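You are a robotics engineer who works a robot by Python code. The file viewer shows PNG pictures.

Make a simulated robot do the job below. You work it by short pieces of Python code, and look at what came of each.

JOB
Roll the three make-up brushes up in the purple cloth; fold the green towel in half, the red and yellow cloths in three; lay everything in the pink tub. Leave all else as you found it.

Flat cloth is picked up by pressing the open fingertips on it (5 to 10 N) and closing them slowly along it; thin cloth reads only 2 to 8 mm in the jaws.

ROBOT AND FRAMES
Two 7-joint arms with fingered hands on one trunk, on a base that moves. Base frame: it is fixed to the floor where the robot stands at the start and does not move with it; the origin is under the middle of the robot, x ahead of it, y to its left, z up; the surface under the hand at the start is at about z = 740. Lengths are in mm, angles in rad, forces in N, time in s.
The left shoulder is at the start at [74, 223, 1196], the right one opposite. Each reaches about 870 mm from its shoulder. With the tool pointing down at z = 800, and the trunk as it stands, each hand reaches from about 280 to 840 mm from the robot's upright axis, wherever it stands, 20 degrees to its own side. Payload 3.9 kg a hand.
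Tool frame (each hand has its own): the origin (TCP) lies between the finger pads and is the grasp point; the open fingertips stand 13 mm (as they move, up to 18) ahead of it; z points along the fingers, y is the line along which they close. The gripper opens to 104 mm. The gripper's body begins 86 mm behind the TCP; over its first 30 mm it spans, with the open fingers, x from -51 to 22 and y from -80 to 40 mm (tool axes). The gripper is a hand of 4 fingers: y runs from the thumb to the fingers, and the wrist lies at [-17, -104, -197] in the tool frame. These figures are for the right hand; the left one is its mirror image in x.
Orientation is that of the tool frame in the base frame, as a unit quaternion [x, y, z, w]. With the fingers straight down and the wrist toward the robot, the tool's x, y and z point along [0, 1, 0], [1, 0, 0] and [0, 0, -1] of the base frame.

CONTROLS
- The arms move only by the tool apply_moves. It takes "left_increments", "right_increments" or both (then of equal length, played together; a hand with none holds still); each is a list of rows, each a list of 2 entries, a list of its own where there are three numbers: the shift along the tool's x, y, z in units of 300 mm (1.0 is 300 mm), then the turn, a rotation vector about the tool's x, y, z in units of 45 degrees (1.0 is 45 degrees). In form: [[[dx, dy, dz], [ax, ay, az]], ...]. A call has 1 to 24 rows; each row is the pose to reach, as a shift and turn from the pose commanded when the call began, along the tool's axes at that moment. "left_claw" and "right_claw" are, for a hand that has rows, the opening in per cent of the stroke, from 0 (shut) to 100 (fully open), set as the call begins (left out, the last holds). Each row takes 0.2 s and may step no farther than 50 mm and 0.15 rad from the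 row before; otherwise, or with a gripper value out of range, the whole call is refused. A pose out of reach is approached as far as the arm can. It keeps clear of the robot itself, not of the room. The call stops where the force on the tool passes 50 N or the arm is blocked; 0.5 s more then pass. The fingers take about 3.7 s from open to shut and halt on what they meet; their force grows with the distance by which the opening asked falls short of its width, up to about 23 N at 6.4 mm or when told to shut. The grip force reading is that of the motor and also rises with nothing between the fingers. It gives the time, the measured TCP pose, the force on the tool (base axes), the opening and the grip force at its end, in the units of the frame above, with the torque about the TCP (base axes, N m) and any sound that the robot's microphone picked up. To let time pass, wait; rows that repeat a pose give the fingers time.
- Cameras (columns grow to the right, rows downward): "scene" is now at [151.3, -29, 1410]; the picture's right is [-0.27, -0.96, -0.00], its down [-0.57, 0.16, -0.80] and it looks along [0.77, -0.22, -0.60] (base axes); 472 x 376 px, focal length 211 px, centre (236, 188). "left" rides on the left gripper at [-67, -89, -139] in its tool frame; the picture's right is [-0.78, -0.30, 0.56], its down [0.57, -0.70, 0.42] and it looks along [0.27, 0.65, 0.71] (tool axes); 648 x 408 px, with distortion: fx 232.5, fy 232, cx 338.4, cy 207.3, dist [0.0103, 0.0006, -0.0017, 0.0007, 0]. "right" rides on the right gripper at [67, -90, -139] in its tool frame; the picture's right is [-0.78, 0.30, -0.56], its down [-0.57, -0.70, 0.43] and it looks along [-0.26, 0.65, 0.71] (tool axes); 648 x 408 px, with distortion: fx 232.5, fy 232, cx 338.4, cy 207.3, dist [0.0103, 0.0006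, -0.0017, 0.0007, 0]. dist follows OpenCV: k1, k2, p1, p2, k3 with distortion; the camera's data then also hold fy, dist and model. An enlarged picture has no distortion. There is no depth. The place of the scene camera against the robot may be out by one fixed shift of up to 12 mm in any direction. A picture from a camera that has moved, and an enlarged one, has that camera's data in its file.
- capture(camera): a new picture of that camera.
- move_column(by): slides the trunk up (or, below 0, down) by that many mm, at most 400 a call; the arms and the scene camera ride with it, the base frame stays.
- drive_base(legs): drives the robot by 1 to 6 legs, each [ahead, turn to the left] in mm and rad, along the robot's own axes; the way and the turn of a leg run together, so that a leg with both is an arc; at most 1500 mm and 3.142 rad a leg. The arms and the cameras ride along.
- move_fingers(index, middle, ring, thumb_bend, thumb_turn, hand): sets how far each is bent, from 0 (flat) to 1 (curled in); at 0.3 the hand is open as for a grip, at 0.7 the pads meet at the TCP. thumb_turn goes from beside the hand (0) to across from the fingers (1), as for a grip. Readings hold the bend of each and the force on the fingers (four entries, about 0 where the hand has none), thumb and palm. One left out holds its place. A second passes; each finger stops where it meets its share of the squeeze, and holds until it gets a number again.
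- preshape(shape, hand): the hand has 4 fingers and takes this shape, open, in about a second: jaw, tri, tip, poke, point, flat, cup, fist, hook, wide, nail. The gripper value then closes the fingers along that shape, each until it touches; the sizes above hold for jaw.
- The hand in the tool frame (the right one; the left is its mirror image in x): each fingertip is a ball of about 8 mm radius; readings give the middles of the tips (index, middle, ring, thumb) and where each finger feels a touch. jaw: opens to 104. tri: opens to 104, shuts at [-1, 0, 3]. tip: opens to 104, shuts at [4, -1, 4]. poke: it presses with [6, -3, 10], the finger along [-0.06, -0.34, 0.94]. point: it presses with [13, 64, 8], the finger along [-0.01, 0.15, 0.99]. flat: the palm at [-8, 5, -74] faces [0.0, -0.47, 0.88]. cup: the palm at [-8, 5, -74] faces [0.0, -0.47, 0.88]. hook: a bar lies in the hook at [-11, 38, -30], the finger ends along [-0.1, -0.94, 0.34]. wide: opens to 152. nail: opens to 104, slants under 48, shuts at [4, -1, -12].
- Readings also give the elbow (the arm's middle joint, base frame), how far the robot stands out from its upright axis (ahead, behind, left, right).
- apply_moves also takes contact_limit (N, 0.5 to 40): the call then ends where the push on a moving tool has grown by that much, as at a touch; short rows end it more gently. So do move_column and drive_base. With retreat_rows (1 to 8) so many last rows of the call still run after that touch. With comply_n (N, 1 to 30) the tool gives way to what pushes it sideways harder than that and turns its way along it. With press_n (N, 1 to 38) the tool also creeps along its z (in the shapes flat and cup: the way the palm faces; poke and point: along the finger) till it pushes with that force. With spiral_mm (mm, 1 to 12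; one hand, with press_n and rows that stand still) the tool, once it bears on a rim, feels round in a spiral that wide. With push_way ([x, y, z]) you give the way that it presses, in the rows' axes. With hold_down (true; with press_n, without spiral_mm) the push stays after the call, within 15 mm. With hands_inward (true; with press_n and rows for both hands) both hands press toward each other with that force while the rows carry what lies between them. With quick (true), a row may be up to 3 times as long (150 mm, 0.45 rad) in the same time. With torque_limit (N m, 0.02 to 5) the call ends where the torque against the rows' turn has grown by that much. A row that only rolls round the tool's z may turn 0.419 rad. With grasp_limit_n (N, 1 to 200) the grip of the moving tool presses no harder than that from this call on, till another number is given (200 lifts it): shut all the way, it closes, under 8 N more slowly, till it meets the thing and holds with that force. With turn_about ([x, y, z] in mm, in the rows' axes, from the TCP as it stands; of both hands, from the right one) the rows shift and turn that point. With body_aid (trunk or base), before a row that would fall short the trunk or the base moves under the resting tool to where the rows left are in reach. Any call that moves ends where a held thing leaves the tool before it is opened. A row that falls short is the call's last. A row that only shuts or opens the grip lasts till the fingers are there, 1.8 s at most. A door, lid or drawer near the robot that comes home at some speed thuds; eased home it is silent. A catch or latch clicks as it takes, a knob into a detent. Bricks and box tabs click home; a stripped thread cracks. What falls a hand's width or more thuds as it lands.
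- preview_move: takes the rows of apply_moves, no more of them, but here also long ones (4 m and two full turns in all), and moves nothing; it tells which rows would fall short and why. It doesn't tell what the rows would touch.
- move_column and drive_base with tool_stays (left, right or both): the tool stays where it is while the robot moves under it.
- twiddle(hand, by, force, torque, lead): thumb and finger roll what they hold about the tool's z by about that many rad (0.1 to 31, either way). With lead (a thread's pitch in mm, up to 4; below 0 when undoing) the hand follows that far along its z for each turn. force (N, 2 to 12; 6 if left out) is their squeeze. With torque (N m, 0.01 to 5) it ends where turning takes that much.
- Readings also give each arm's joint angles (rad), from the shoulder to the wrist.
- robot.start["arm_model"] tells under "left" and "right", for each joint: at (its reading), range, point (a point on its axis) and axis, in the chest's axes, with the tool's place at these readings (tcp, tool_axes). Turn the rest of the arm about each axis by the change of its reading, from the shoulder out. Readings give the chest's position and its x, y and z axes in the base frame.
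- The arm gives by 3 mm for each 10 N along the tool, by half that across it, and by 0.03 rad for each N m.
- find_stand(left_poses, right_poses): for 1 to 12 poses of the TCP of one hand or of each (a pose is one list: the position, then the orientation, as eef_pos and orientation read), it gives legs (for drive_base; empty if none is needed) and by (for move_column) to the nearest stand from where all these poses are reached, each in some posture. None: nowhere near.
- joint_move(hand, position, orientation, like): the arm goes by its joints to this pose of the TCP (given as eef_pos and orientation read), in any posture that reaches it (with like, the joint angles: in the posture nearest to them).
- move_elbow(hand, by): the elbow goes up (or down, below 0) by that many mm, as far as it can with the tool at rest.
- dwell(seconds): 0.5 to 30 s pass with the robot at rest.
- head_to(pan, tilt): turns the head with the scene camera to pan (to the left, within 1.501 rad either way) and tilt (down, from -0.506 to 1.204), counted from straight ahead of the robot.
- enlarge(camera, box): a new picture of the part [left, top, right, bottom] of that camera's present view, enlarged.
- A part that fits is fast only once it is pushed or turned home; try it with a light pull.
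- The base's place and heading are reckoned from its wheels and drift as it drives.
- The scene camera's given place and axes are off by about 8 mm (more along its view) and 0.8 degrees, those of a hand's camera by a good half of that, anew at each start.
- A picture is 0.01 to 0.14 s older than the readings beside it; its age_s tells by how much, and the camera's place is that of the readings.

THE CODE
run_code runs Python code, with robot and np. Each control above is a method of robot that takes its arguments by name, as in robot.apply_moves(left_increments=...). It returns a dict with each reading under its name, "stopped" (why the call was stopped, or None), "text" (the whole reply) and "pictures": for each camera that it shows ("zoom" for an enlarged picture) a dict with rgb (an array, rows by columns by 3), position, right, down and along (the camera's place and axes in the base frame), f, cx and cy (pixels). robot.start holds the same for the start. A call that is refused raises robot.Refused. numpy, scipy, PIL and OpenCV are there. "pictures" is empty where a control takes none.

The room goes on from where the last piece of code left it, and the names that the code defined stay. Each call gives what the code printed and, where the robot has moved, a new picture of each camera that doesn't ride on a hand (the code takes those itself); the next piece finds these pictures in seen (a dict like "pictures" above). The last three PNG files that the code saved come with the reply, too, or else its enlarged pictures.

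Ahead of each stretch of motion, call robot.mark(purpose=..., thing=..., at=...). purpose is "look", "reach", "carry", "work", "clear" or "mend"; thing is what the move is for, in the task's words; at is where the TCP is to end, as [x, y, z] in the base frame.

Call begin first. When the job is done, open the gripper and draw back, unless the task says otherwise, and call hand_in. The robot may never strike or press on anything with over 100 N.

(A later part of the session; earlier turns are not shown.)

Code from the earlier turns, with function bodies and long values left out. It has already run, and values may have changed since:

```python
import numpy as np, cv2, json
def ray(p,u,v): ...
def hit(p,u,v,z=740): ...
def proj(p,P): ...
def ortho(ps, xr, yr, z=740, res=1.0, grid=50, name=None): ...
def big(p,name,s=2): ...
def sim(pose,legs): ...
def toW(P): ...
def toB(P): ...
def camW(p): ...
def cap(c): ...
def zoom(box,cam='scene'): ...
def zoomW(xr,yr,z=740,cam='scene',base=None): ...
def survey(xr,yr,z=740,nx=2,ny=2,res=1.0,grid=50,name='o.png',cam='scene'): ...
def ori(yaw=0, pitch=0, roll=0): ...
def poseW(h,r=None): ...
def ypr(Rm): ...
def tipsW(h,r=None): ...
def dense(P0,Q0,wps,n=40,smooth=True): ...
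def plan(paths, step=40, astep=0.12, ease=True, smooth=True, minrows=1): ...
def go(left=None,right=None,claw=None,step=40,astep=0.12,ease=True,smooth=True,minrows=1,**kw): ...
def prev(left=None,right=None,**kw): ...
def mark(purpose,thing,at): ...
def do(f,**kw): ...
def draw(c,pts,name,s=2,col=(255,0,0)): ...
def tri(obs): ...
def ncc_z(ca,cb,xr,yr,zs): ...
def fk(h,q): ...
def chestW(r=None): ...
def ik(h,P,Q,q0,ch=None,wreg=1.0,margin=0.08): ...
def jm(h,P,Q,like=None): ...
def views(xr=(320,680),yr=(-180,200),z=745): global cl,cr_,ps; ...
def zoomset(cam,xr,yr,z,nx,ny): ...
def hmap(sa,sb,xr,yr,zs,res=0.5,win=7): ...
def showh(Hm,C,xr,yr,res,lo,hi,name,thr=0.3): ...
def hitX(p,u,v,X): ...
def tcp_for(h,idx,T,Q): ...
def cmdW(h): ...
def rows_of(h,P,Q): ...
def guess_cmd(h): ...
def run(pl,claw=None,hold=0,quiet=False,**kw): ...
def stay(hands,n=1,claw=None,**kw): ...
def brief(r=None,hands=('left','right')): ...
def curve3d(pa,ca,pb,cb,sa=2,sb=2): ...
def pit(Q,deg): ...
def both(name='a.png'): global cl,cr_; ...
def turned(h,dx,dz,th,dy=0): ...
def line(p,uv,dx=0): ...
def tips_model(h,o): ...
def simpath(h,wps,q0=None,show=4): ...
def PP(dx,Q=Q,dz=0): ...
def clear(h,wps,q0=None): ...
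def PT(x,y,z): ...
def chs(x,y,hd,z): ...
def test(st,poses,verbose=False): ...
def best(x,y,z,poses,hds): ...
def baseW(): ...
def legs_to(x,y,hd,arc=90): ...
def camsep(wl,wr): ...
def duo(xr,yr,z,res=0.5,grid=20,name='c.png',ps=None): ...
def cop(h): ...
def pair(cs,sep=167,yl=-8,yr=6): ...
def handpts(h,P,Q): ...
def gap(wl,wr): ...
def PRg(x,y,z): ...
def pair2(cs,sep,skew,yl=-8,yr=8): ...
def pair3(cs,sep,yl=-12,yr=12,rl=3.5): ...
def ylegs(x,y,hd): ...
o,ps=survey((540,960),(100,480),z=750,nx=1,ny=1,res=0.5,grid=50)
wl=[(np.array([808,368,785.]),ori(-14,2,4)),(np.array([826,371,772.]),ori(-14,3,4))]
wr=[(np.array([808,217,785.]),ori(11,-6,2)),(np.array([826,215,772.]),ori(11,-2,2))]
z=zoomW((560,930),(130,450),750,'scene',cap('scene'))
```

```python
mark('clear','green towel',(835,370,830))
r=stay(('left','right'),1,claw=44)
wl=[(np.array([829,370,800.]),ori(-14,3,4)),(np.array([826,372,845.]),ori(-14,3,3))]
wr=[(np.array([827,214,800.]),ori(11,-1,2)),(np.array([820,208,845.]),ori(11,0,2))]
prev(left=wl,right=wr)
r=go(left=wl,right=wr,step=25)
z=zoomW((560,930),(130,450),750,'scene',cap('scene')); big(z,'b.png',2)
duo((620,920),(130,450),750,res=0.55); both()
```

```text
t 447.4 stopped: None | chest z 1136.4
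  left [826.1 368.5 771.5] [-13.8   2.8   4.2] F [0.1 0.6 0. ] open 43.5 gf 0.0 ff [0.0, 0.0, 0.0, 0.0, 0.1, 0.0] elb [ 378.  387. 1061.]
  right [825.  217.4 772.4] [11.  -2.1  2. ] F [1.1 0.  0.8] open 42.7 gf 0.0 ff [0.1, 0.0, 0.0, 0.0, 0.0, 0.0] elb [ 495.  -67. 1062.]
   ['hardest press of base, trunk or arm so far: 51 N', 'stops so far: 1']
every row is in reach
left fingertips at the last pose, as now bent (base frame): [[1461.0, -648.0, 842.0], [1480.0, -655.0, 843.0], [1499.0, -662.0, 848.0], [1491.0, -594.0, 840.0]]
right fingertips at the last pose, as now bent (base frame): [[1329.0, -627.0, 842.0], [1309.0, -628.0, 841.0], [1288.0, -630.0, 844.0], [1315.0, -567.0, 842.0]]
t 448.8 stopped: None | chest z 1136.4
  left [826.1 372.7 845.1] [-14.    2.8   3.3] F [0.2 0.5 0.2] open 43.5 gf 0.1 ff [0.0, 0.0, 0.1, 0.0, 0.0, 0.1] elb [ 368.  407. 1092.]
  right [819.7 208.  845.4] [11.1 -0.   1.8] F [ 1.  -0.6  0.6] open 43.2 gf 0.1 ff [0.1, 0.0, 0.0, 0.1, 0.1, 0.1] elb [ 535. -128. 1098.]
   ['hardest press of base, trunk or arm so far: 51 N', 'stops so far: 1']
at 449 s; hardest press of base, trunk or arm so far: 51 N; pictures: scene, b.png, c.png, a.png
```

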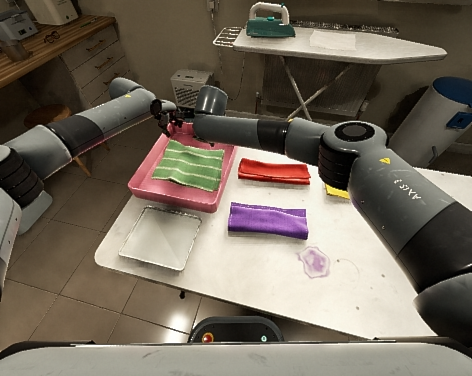

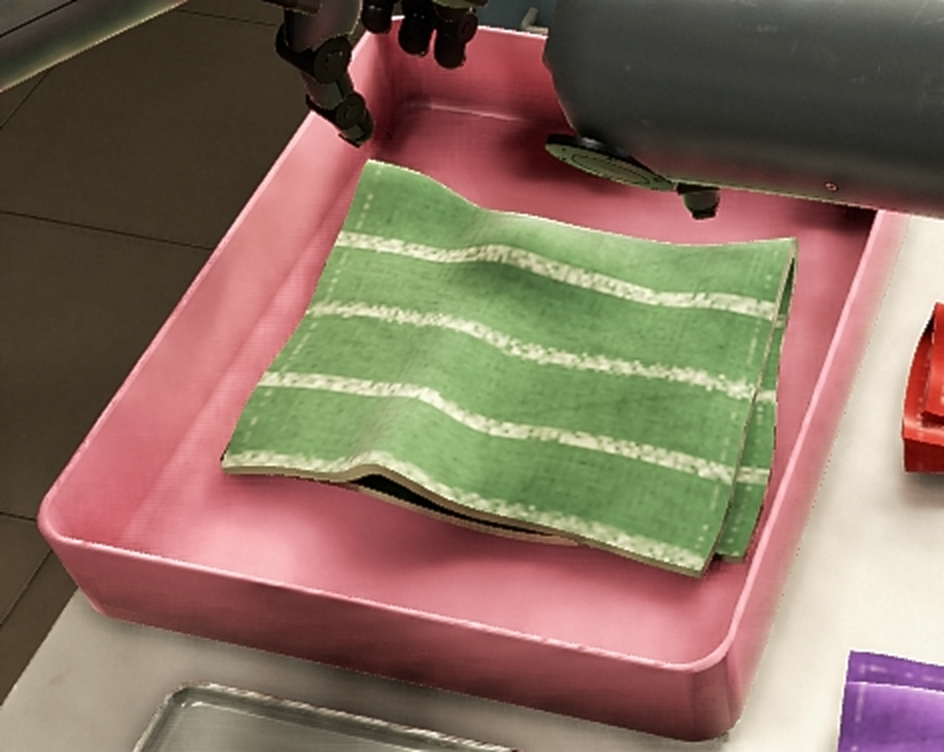

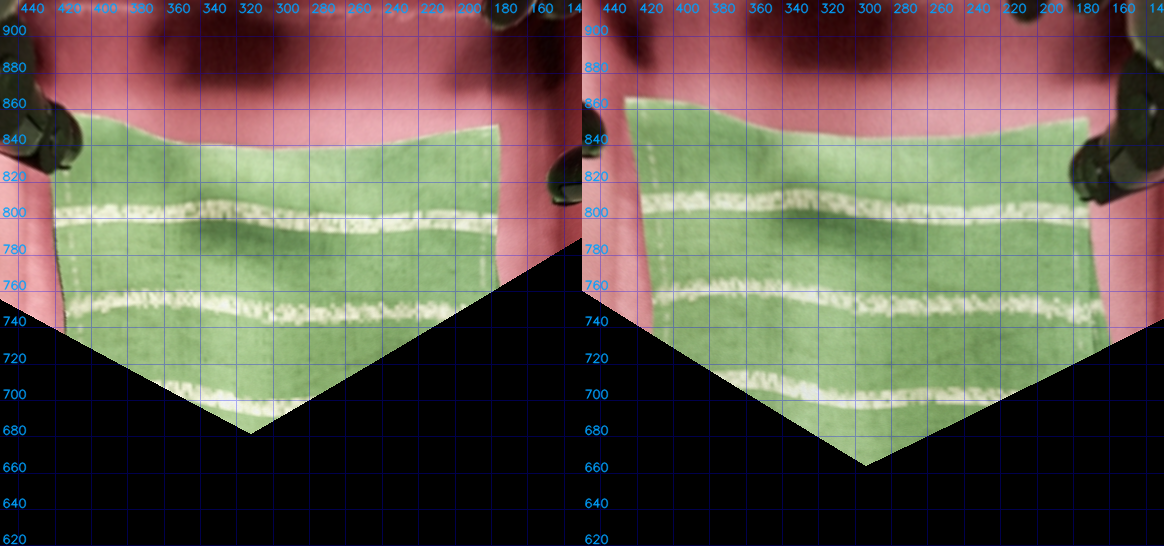

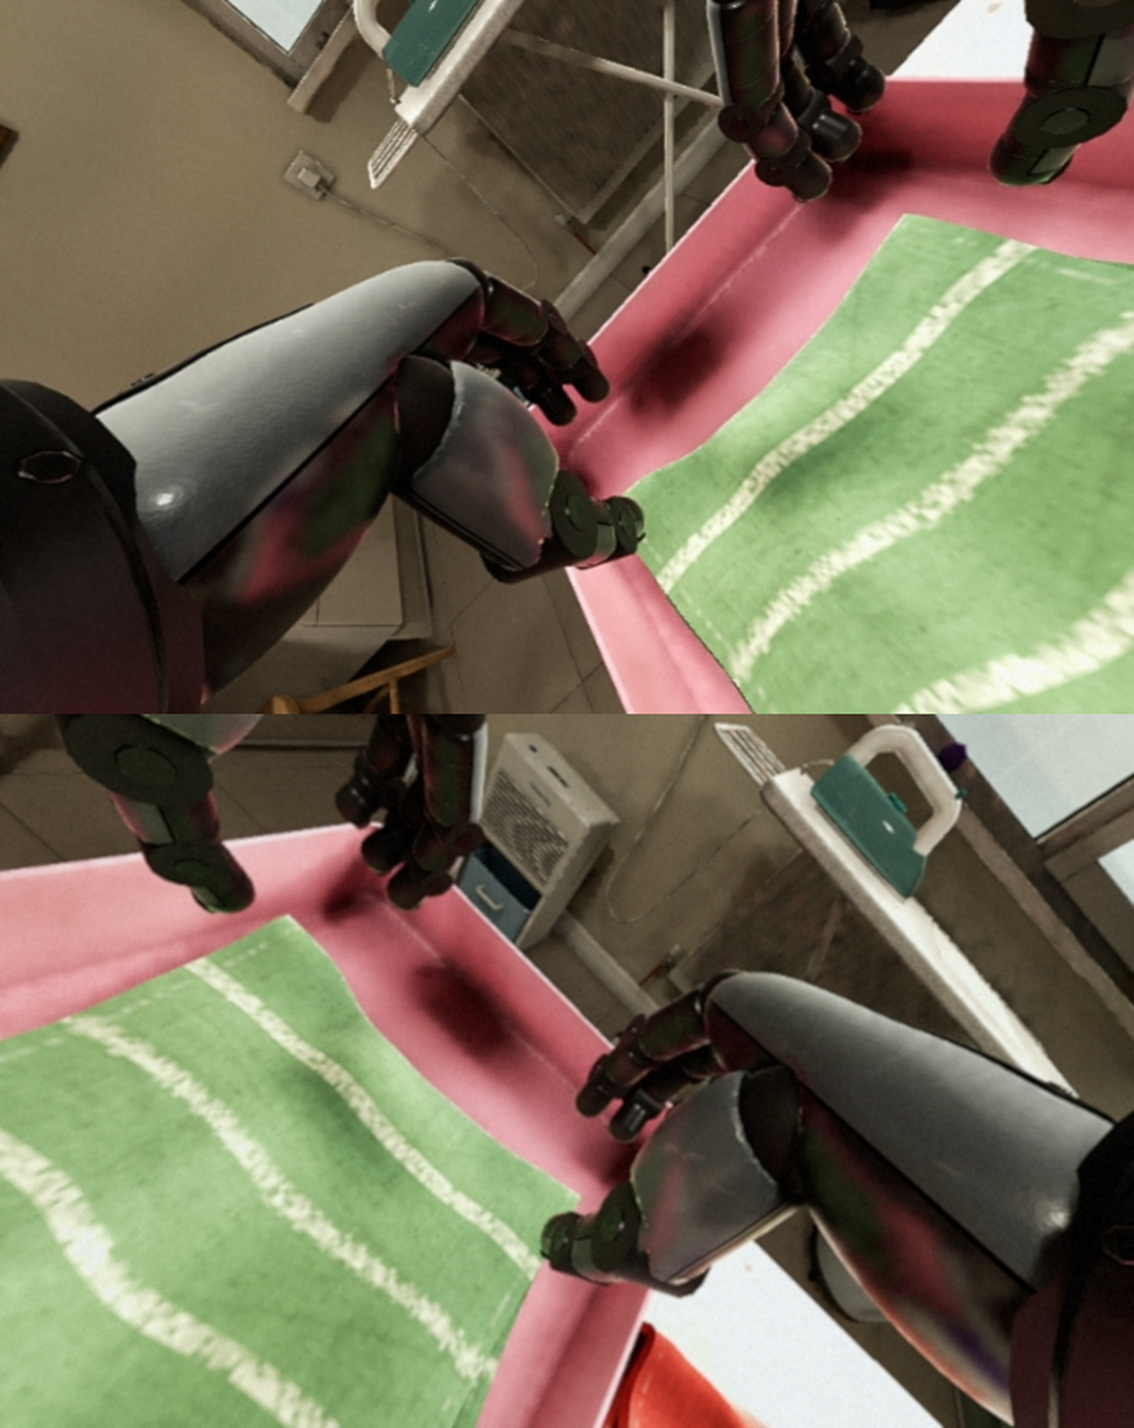

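```python
b=cap('scene')
z=zoomW((690,860),(-170,130),750,'scene',b); big(z,'b.png',2)
ortho([z],(680,880),(-180,140),750,res=0.33,grid=20,name='o.png')
wl,wr=pair3([(815,150,850,0,0),(805,-10,835,-4,4),(803,-19,812,-4,4)],160)
wl=wl[1:];wr=wr[1:]
prev(left=wl,right=wr); clear('left',wl); clear('right',wr); gap(wl,wr)
```

```text
every row is in reach
left fingertips at the last pose, as now bent (base frame): [[1157.0, -585.0, 807.0], [1176.0, -590.0, 806.0], [1197.0, -596.0, 809.0], [1181.0, -529.0, 812.0]]
right fingertips at the last pose, as now bent (base frame): [[1028.0, -579.0, 806.0], [1008.0, -582.0, 805.0], [987.0, -586.0, 807.0], [1009.0, -521.0, 811.0]]
left lowest wrist [ 712.  102. 1014.] last wrist [ 712.  102. 1014.] max err 0.0 q [ 1.21  0.42 -1.31  1.27  0.9  -0.95  0.9 ] elb [ 425.  302. 1058.]
right lowest wrist [ 730. -152. 1014.] last wrist [ 730. -152. 1014.] max err 0.0 q [ 1.13  1.17 -1.47  1.74  0.93 -0.76  1.1 ] elb [ 497. -391. 1125.]
gap min [24.6  0.   0. ] end [31.8  0.   0. ]
at 449 s; hardest press of base, trunk or arm so far: 51 N; pictures: scene, b.png, o.png
```

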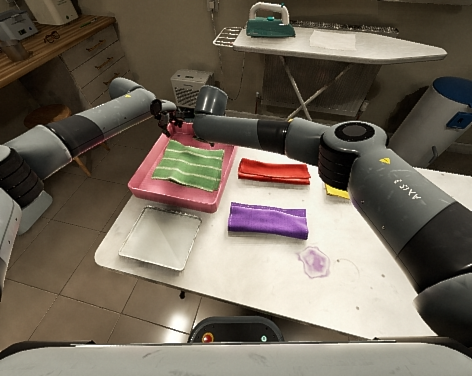

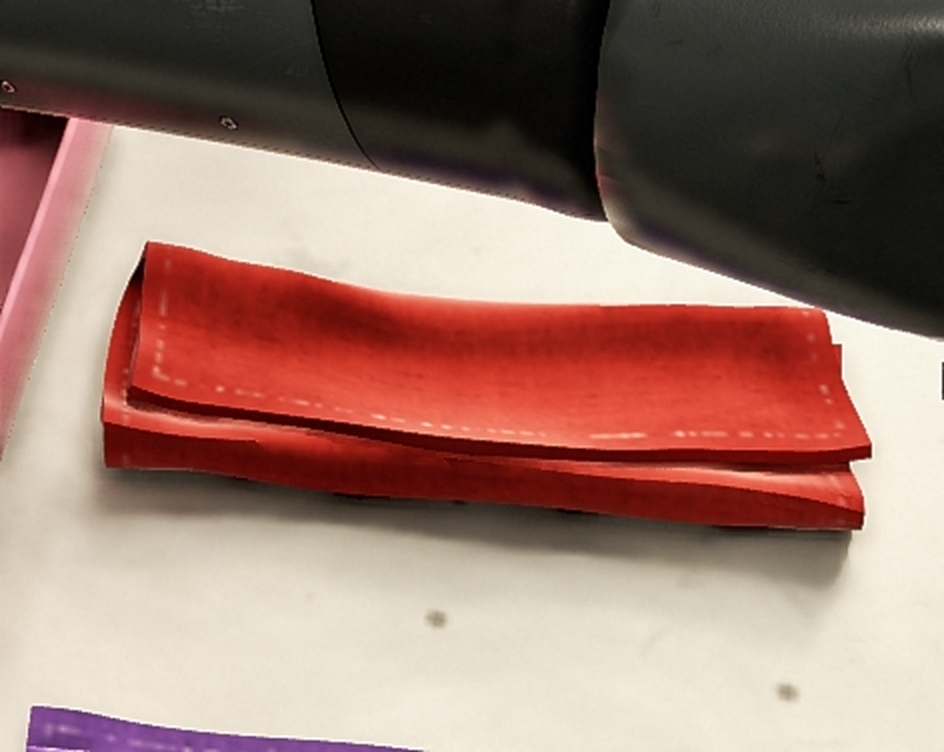

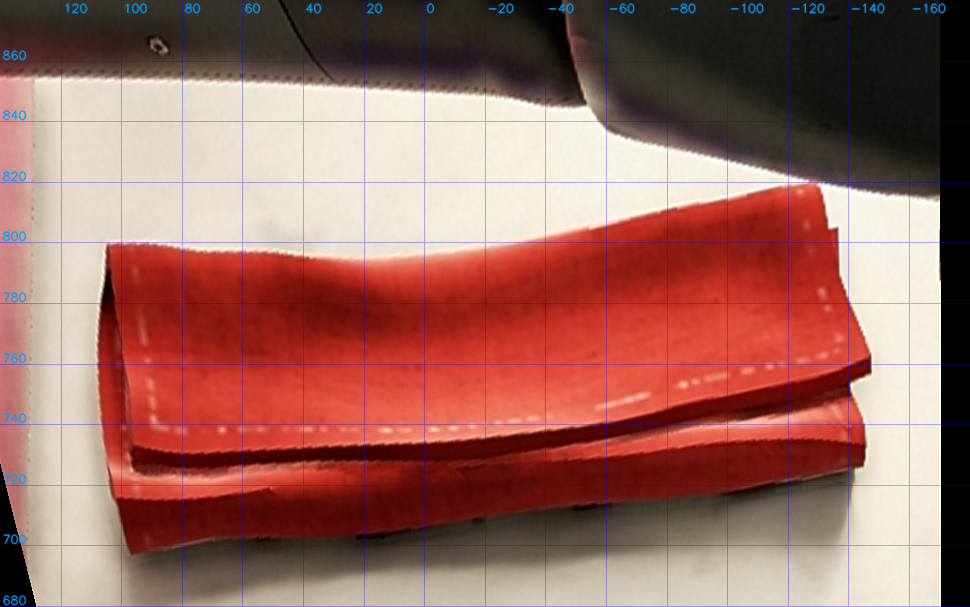

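```python
wl,wr=pair3([(815,130,858,0,0),(806,5,845,-3,4),(803,-19,815,-4,4)],160)
mark('reach','red cloth',wl[-1][0])
gap(wl,wr)
r=go(left=wl,right=wr,claw=42,step=35)
duo((680,880),(-180,140),752,res=0.36); both()
```

```text
gap min [25.3  0.   0. ] end [31.8  0.   0. ]
t 451.5 stopped: None | chest z 1136.0
  left [798.8  60.1 815.9] [-7.8 -3.8 -3.7] F [0.  0.8 0.1] open 42.6 gf 0.2 ff [0.1, 0.1, 0.0, 0.0, 0.0, 0.1] elb [ 427.  303. 1066.]
  right [810.1 -98.2 814.2] [16.1 -3.6  3.7] F [ 1.  -0.3  0.5] open 41.5 gf 0.0 ff [0.0, 0.1, 0.0, 0.0, 0.0, 0.0] elb [ 498. -391. 1130.]
   ['hardest press of base, trunk or arm so far: 51 N', 'stops so far: 1']
at 452 s; hardest press of base, trunk or arm so far: 51 N; pictures: scene, c.png, a.png
```

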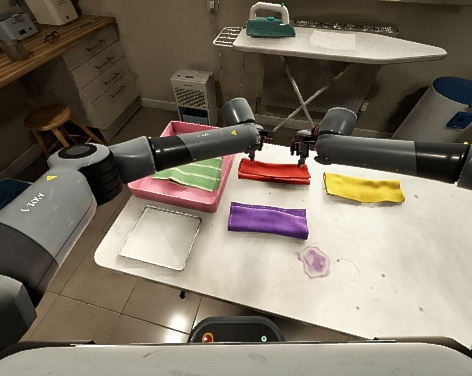

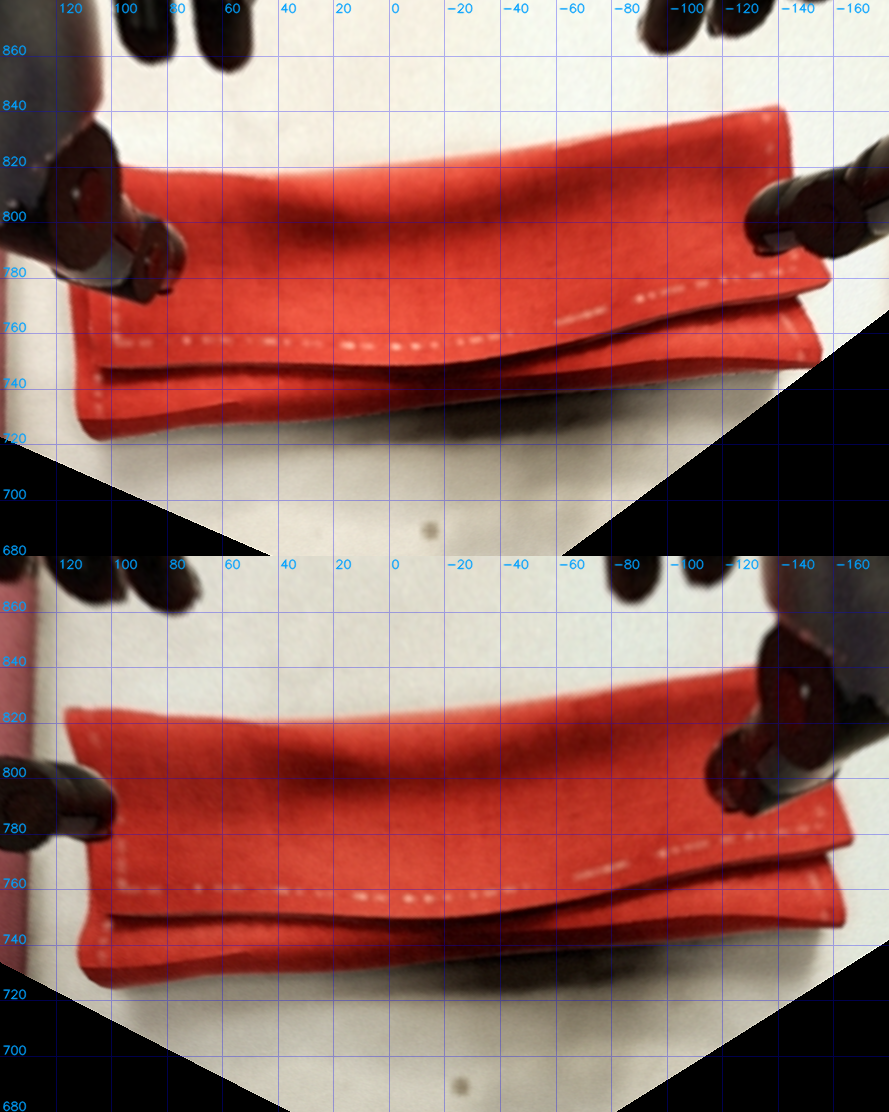

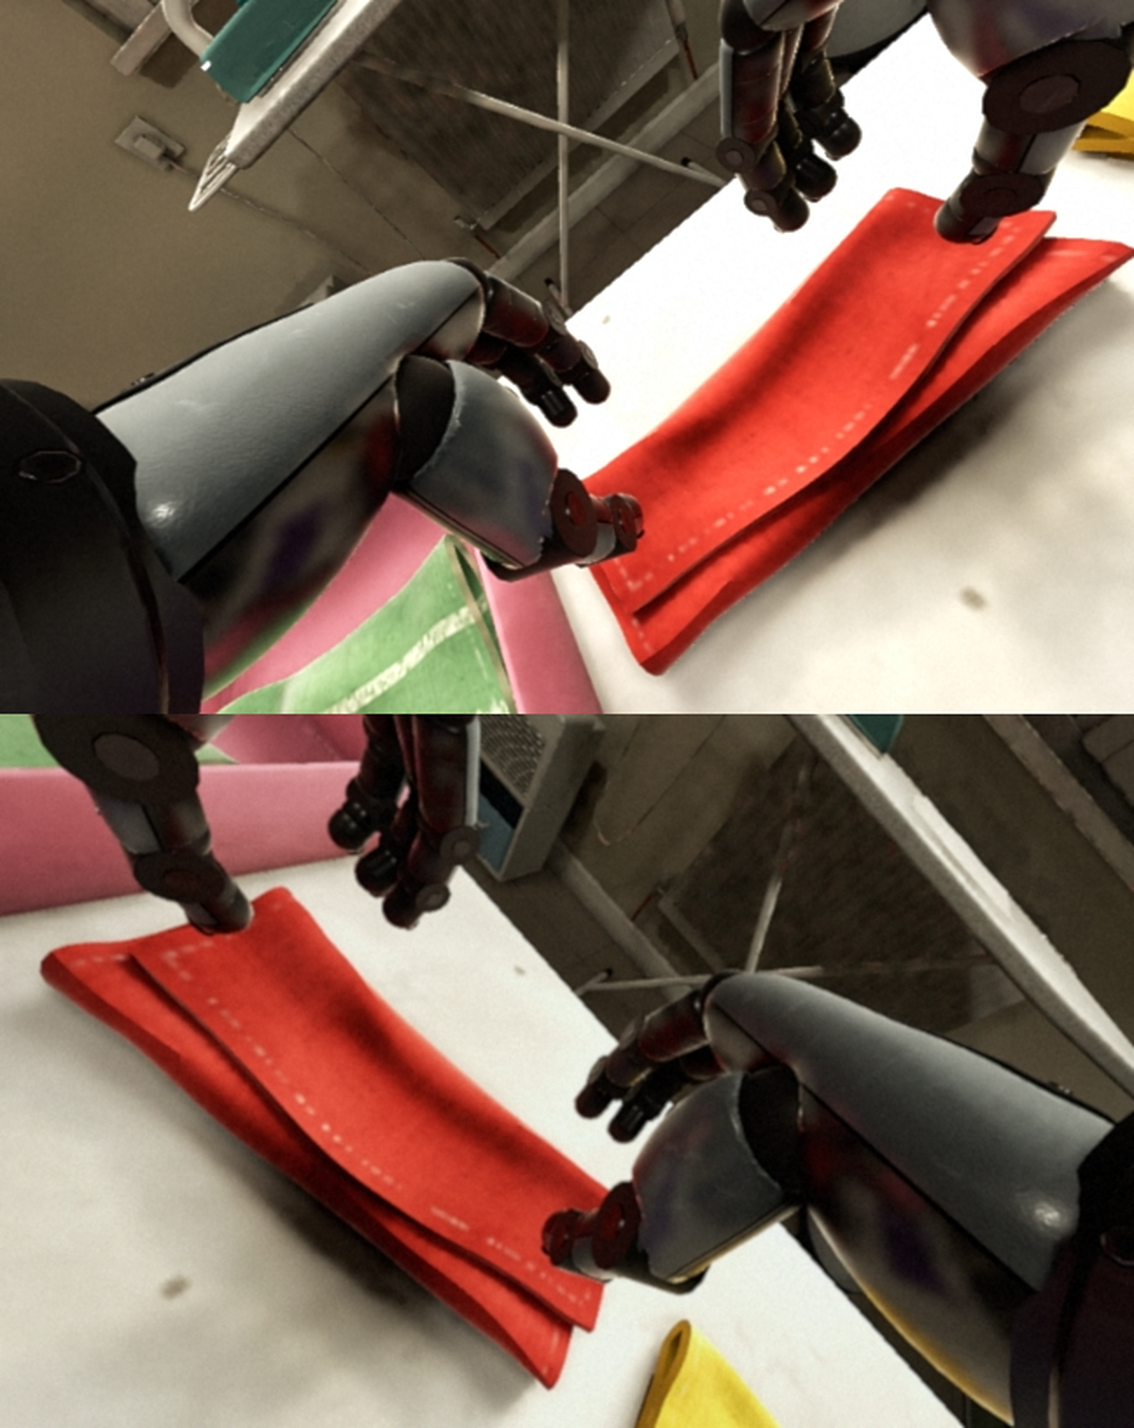

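```python
wl=[(np.array([800,61,763.]),ori(-8,-4,-2))]
wr=[(np.array([816,-98,763.]),ori(15,-4,2))]
gap(wl,wr)
mark('reach','red cloth',(800,61,756))
r=go(left=wl,right=wr,step=18)
r=stay(('left','right'),4,press_n=6)
duo((680,880),(-180,140),748,res=0.36); both()
```

```text
gap min [22.6  0.   0. ] end [22.6  0.   0. ]
t 452.9 stopped: None | chest z 1136.7
  left [799.6  61.4 762.9] [-7.8 -4.3 -1.9] F [0.3 0.7 0.9] open 42.6 gf 0.0 ff [0.1, 0.0, 0.0, 0.0, 0.0, 0.0] elb [ 426.  284. 1046.]
  right [815.7 -99.2 763.3] [15.1 -4.5  2. ] F [ 0.9 -0.4  1.5] open 41.5 gf 0.0 ff [0.0, 0.0, 0.1, 0.1, 0.0, 0.1] elb [ 505. -374. 1101.]
   ['hardest press of base, trunk or arm so far: 51 N', 'stops so far: 1']
t 454.0 stopped: None | chest z 1136.7
  left [799.4  60.8 756.8] [-7.8 -4.2 -1.8] F [0.2 0.7 3.3] open 42.8 gf 0.2 ff [0.1, 0.0, 0.0, 0.0, 0.1, 0.0] elb [ 426.  279. 1043.]
  right [815.4 -99.2 759.7] [15.1 -4.5  2. ] F [ 0.4 -0.7  2.5] open 42.6 gf 0.0 ff [0.0, 0.0, 0.0, 0.0, 0.0, 0.0] elb [ 505. -373. 1099.]
   ['hardest press of base, trunk or arm so far: 51 N', 'stops so far: 1']
at 454 s; hardest press of base, trunk or arm so far: 51 N; pictures: scene, c.png, a.png
```

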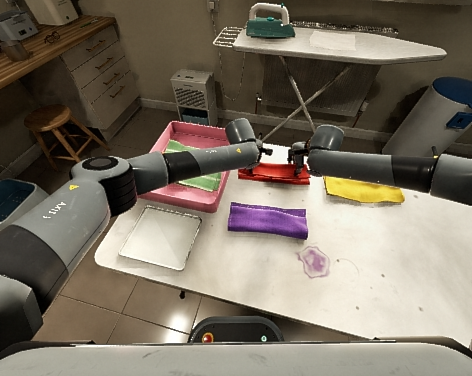

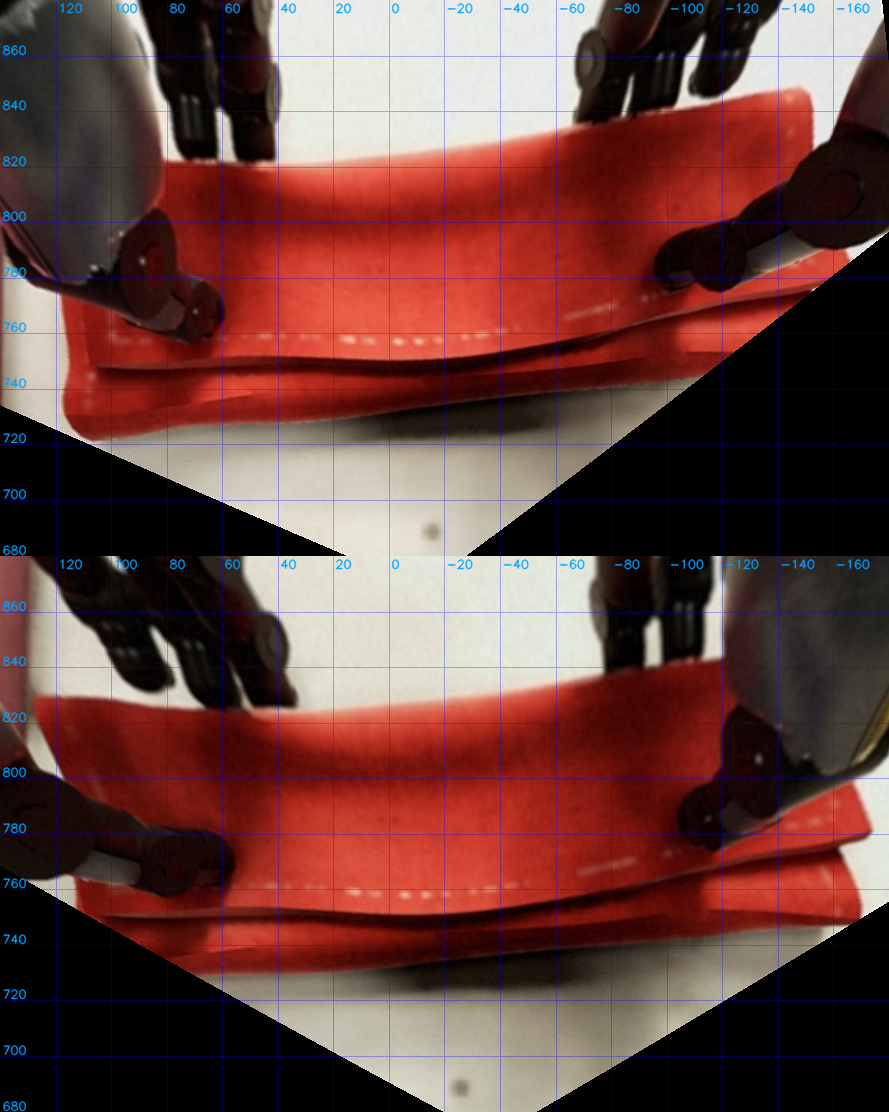

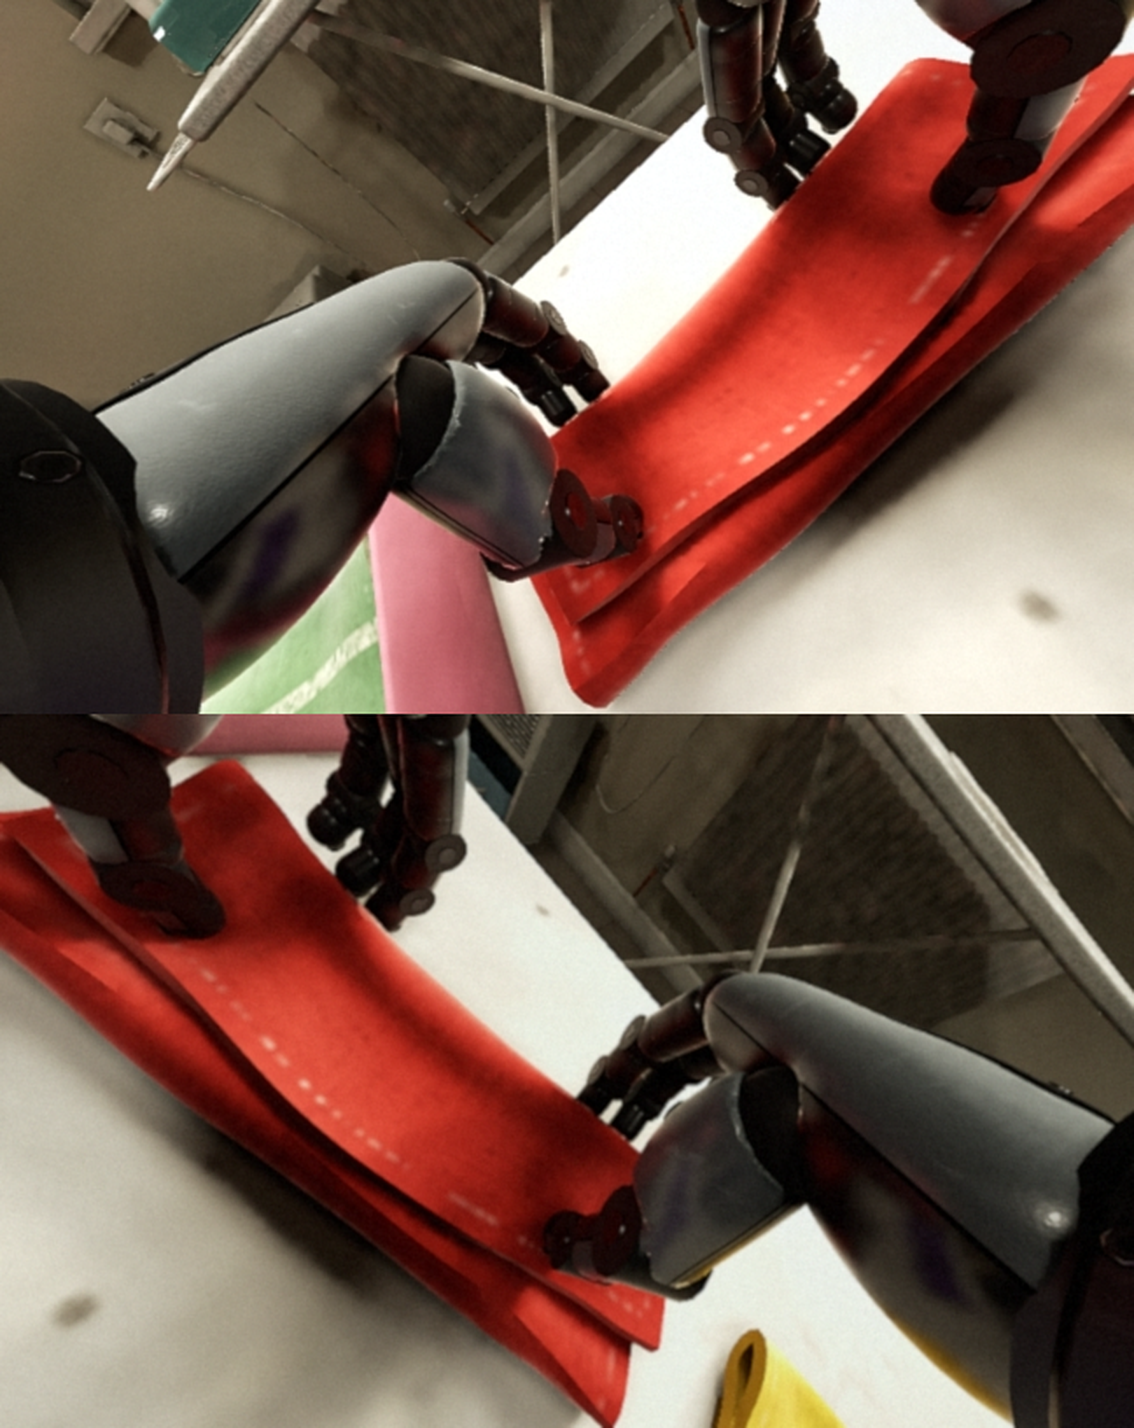

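```python
mark('work','red cloth',(800,61,755))
r=stay(('left','right'),5,press_n=7)
print(tipsW('left').round(1),tipsW('right').round(1))
r=stay(('left','right'),1,claw=20,press_n=7,grasp_limit_n=20)
both()
```

```text
t 455.3 stopped: None | chest z 1136.5
  left [799.2  61.2 756. ] [-7.8 -4.3 -1.8] F [0.6 1.1 6.4] open 41.7 gf 0.1 ff [0.0, 0.0, 0.0, 0.0, 0.0, 0.1] elb [ 426.  278. 1042.]
  right [814.9 -99.1 758.1] [15.1 -4.5  2. ] F [ 1.2 -0.6  6.4] open 41.4 gf 0.1 ff [0.1, 0.0, 0.1, 0.0, 0.0, 0.0] elb [ 506. -372. 1098.]
   ['hardest press of base, trunk or arm so far: 51 N', 'stops so far: 1']
[[825.7  47.9 749.9]
 [829.9  69.3 749.3]
 [832.2  89.1 752.4]
 [769.5  65.2 755.1]] [[ 840.5  -82.4  752.3]
 [ 845.3 -101.6  751.2]
 [ 850.9 -121.9  754.9]
 [ 785.7 -107.3  757.7]]
t 456.4 stopped: None | chest z 1136.5
  left [799.   60.6 754.8] [-7.8 -4.  -1.8] F [-0.8  0.4  5.4] open 18.9 gf 12.3 ff [0.0, 0.0, 0.0, 0.1, 0.0, 0.0] elb [ 426.  279. 1041.]
  right [814.6 -98.5 757.9] [15.  -4.2  2.1] F [ 0.6 -0.6  5.4] open 20.4 gf 12.7 ff [0.0, 0.0, 0.0, 0.1, 0.0, 0.0] elb [ 505. -373. 1097.]
   ['hardest press of base, trunk or arm so far: 51 N', 'stops so far: 1']
at 457 s; hardest press of base, trunk or arm so far: 51 N; pictures: scene, a.png
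```

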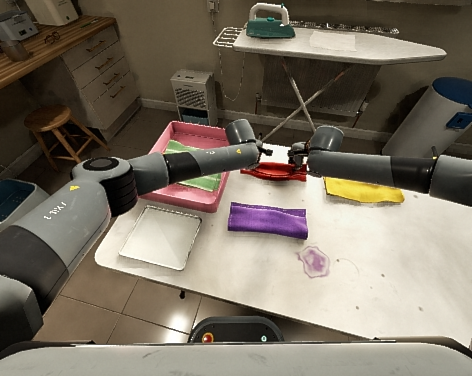

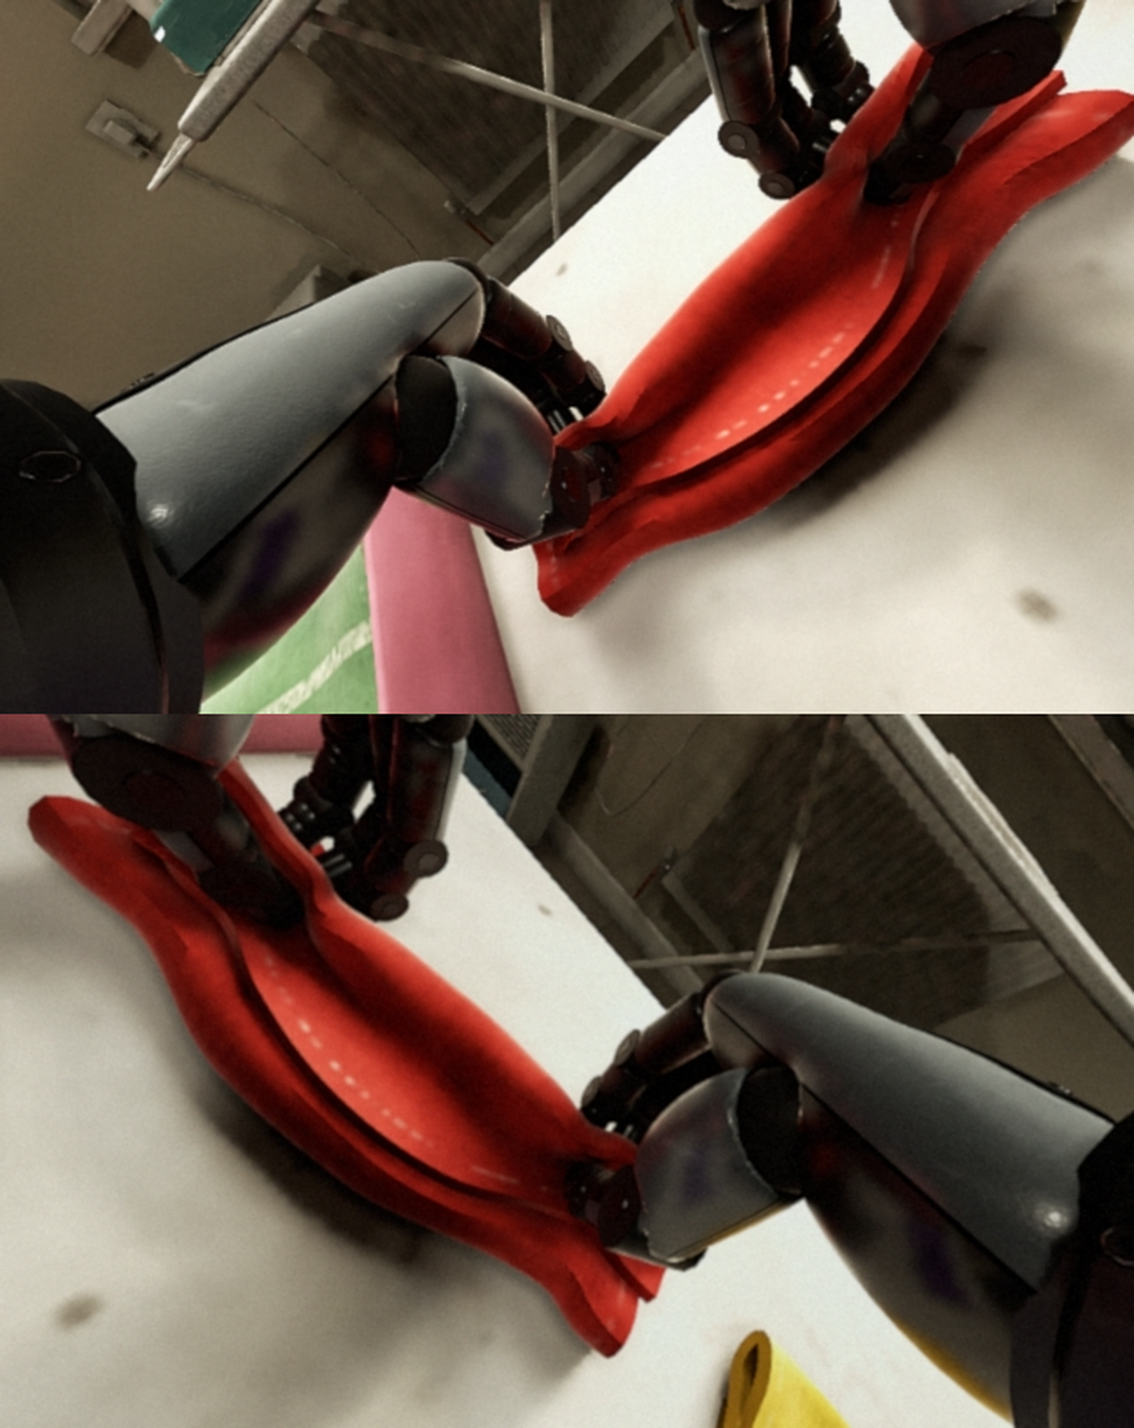

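```python
r=stay(('left','right'),1,claw=0,press_n=6,grasp_limit_n=18)
Pl,Ql=poseW('left');Pr,Qr=poseW('right')
mark('carry','red cloth',Pl+[-5,0,45])
r=go(left=[(Pl+[-5,0,45],Ql)],right=[(Pr+[-5,0,43],Qr)],step=12)
z=zoomW((690,860),(-170,130),770,'scene',cap('scene')); big(z,'b.png',2)
both()
```

```text
t 458.0 stopped: None | chest z 1136.5
  left [798.8  60.5 755.9] [-7.8 -4.  -1.8] F [-0.8  0.8  6.3] open 12.9 gf 17.9 ff [0.0, 0.0, 0.1, 0.1, 0.0, 0.1] elb [ 426.  279. 1042.]
  right [814.5 -98.1 759.1] [15.  -4.2  2.1] F [ 1.1 -0.8  6.5] open 13.9 gf 18.2 ff [0.0, 0.1, 0.0, 0.0, 0.1, 0.0] elb [ 505. -373. 1098.]
   ['hardest press of base, trunk or arm so far: 51 N', 'stops so far: 1']
t 459.5 stopped: None | chest z 1136.5
  left [794.2  61.7 798.6] [-7.8 -4.3 -1.9] F [-0.2  0.3 -0.3] open 10.6 gf 17.8 ff [0.1, 0.0, 0.1, 0.1, 0.1, 0.0] elb [ 426.  299. 1058.]
  right [810.4 -98.6 800.7] [15.  -4.4  2. ] F [1.  0.2 0.9] open 8.7 gf 17.7 ff [0.0, 0.0, 0.0, 0.0, 0.1, 0.0] elb [ 500. -385. 1119.]
   ['hardest press of base, trunk or arm so far: 51 N', 'stops so far: 1']
at 460 s; hardest press of base, trunk or arm so far: 51 N; pictures: scene, b.png, a.png
```

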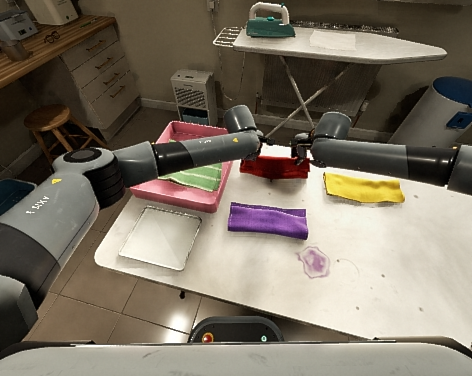

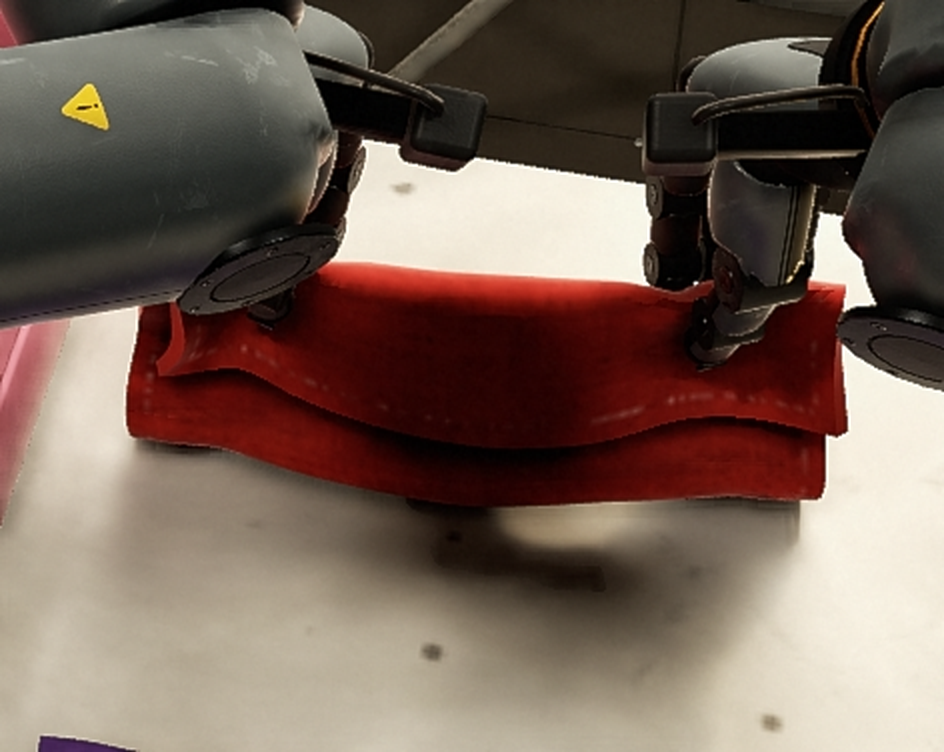

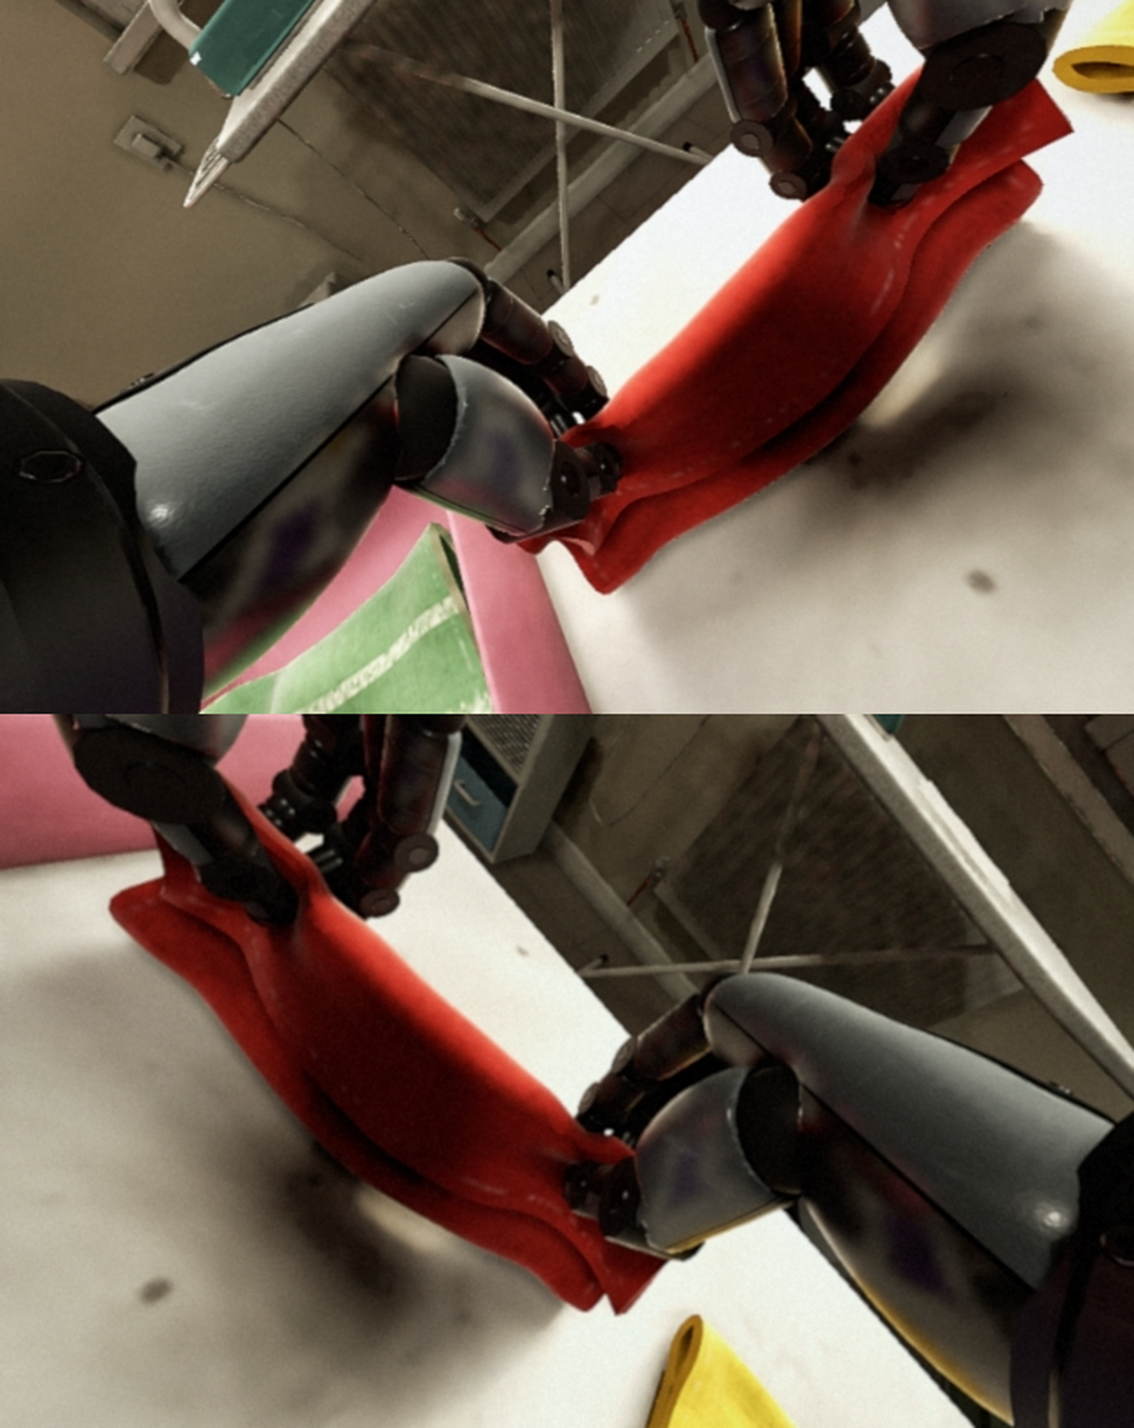

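```python
wl,wr=pair3([(795,-15,850,-4,4),(765,0,900,-4,2)],160,rl=2.5)
gap(wl,wr)
mark('carry','red cloth',wl[-1][0])
r=go(left=wl,right=wr,step=22)
z=zoomW((660,830),(-150,150),840,'scene',cap('scene')); big(z,'b.png',2)
both()
```

```text
gap min [24.6  0.   0. ] end [26.7  0.   0. ]
t 461.3 stopped: None | chest z 1136.3
  left [760.9  79.8 899.7] [-10.2  -3.9  -2.4] F [0.3 0.2 0.2] open 9.3 gf 17.9 ff [0.0, 0.0, 0.0, 0.1, 0.0, 0.0] elb [ 412.  354. 1103.]
  right [767.2 -79.9 899.3] [14.2 -3.7  2.1] F [ 0.9 -0.3  0.4] open 8.7 gf 17.8 ff [0.2, 0.0, 0.0, 0.0, 0.0, 0.1] elb [ 484. -408. 1167.]
   ['hardest press of base, trunk or arm so far: 51 N', 'stops so far: 1']
at 462 s; hardest press of base, trunk or arm so far: 51 N; pictures: scene, b.png, a.png
```

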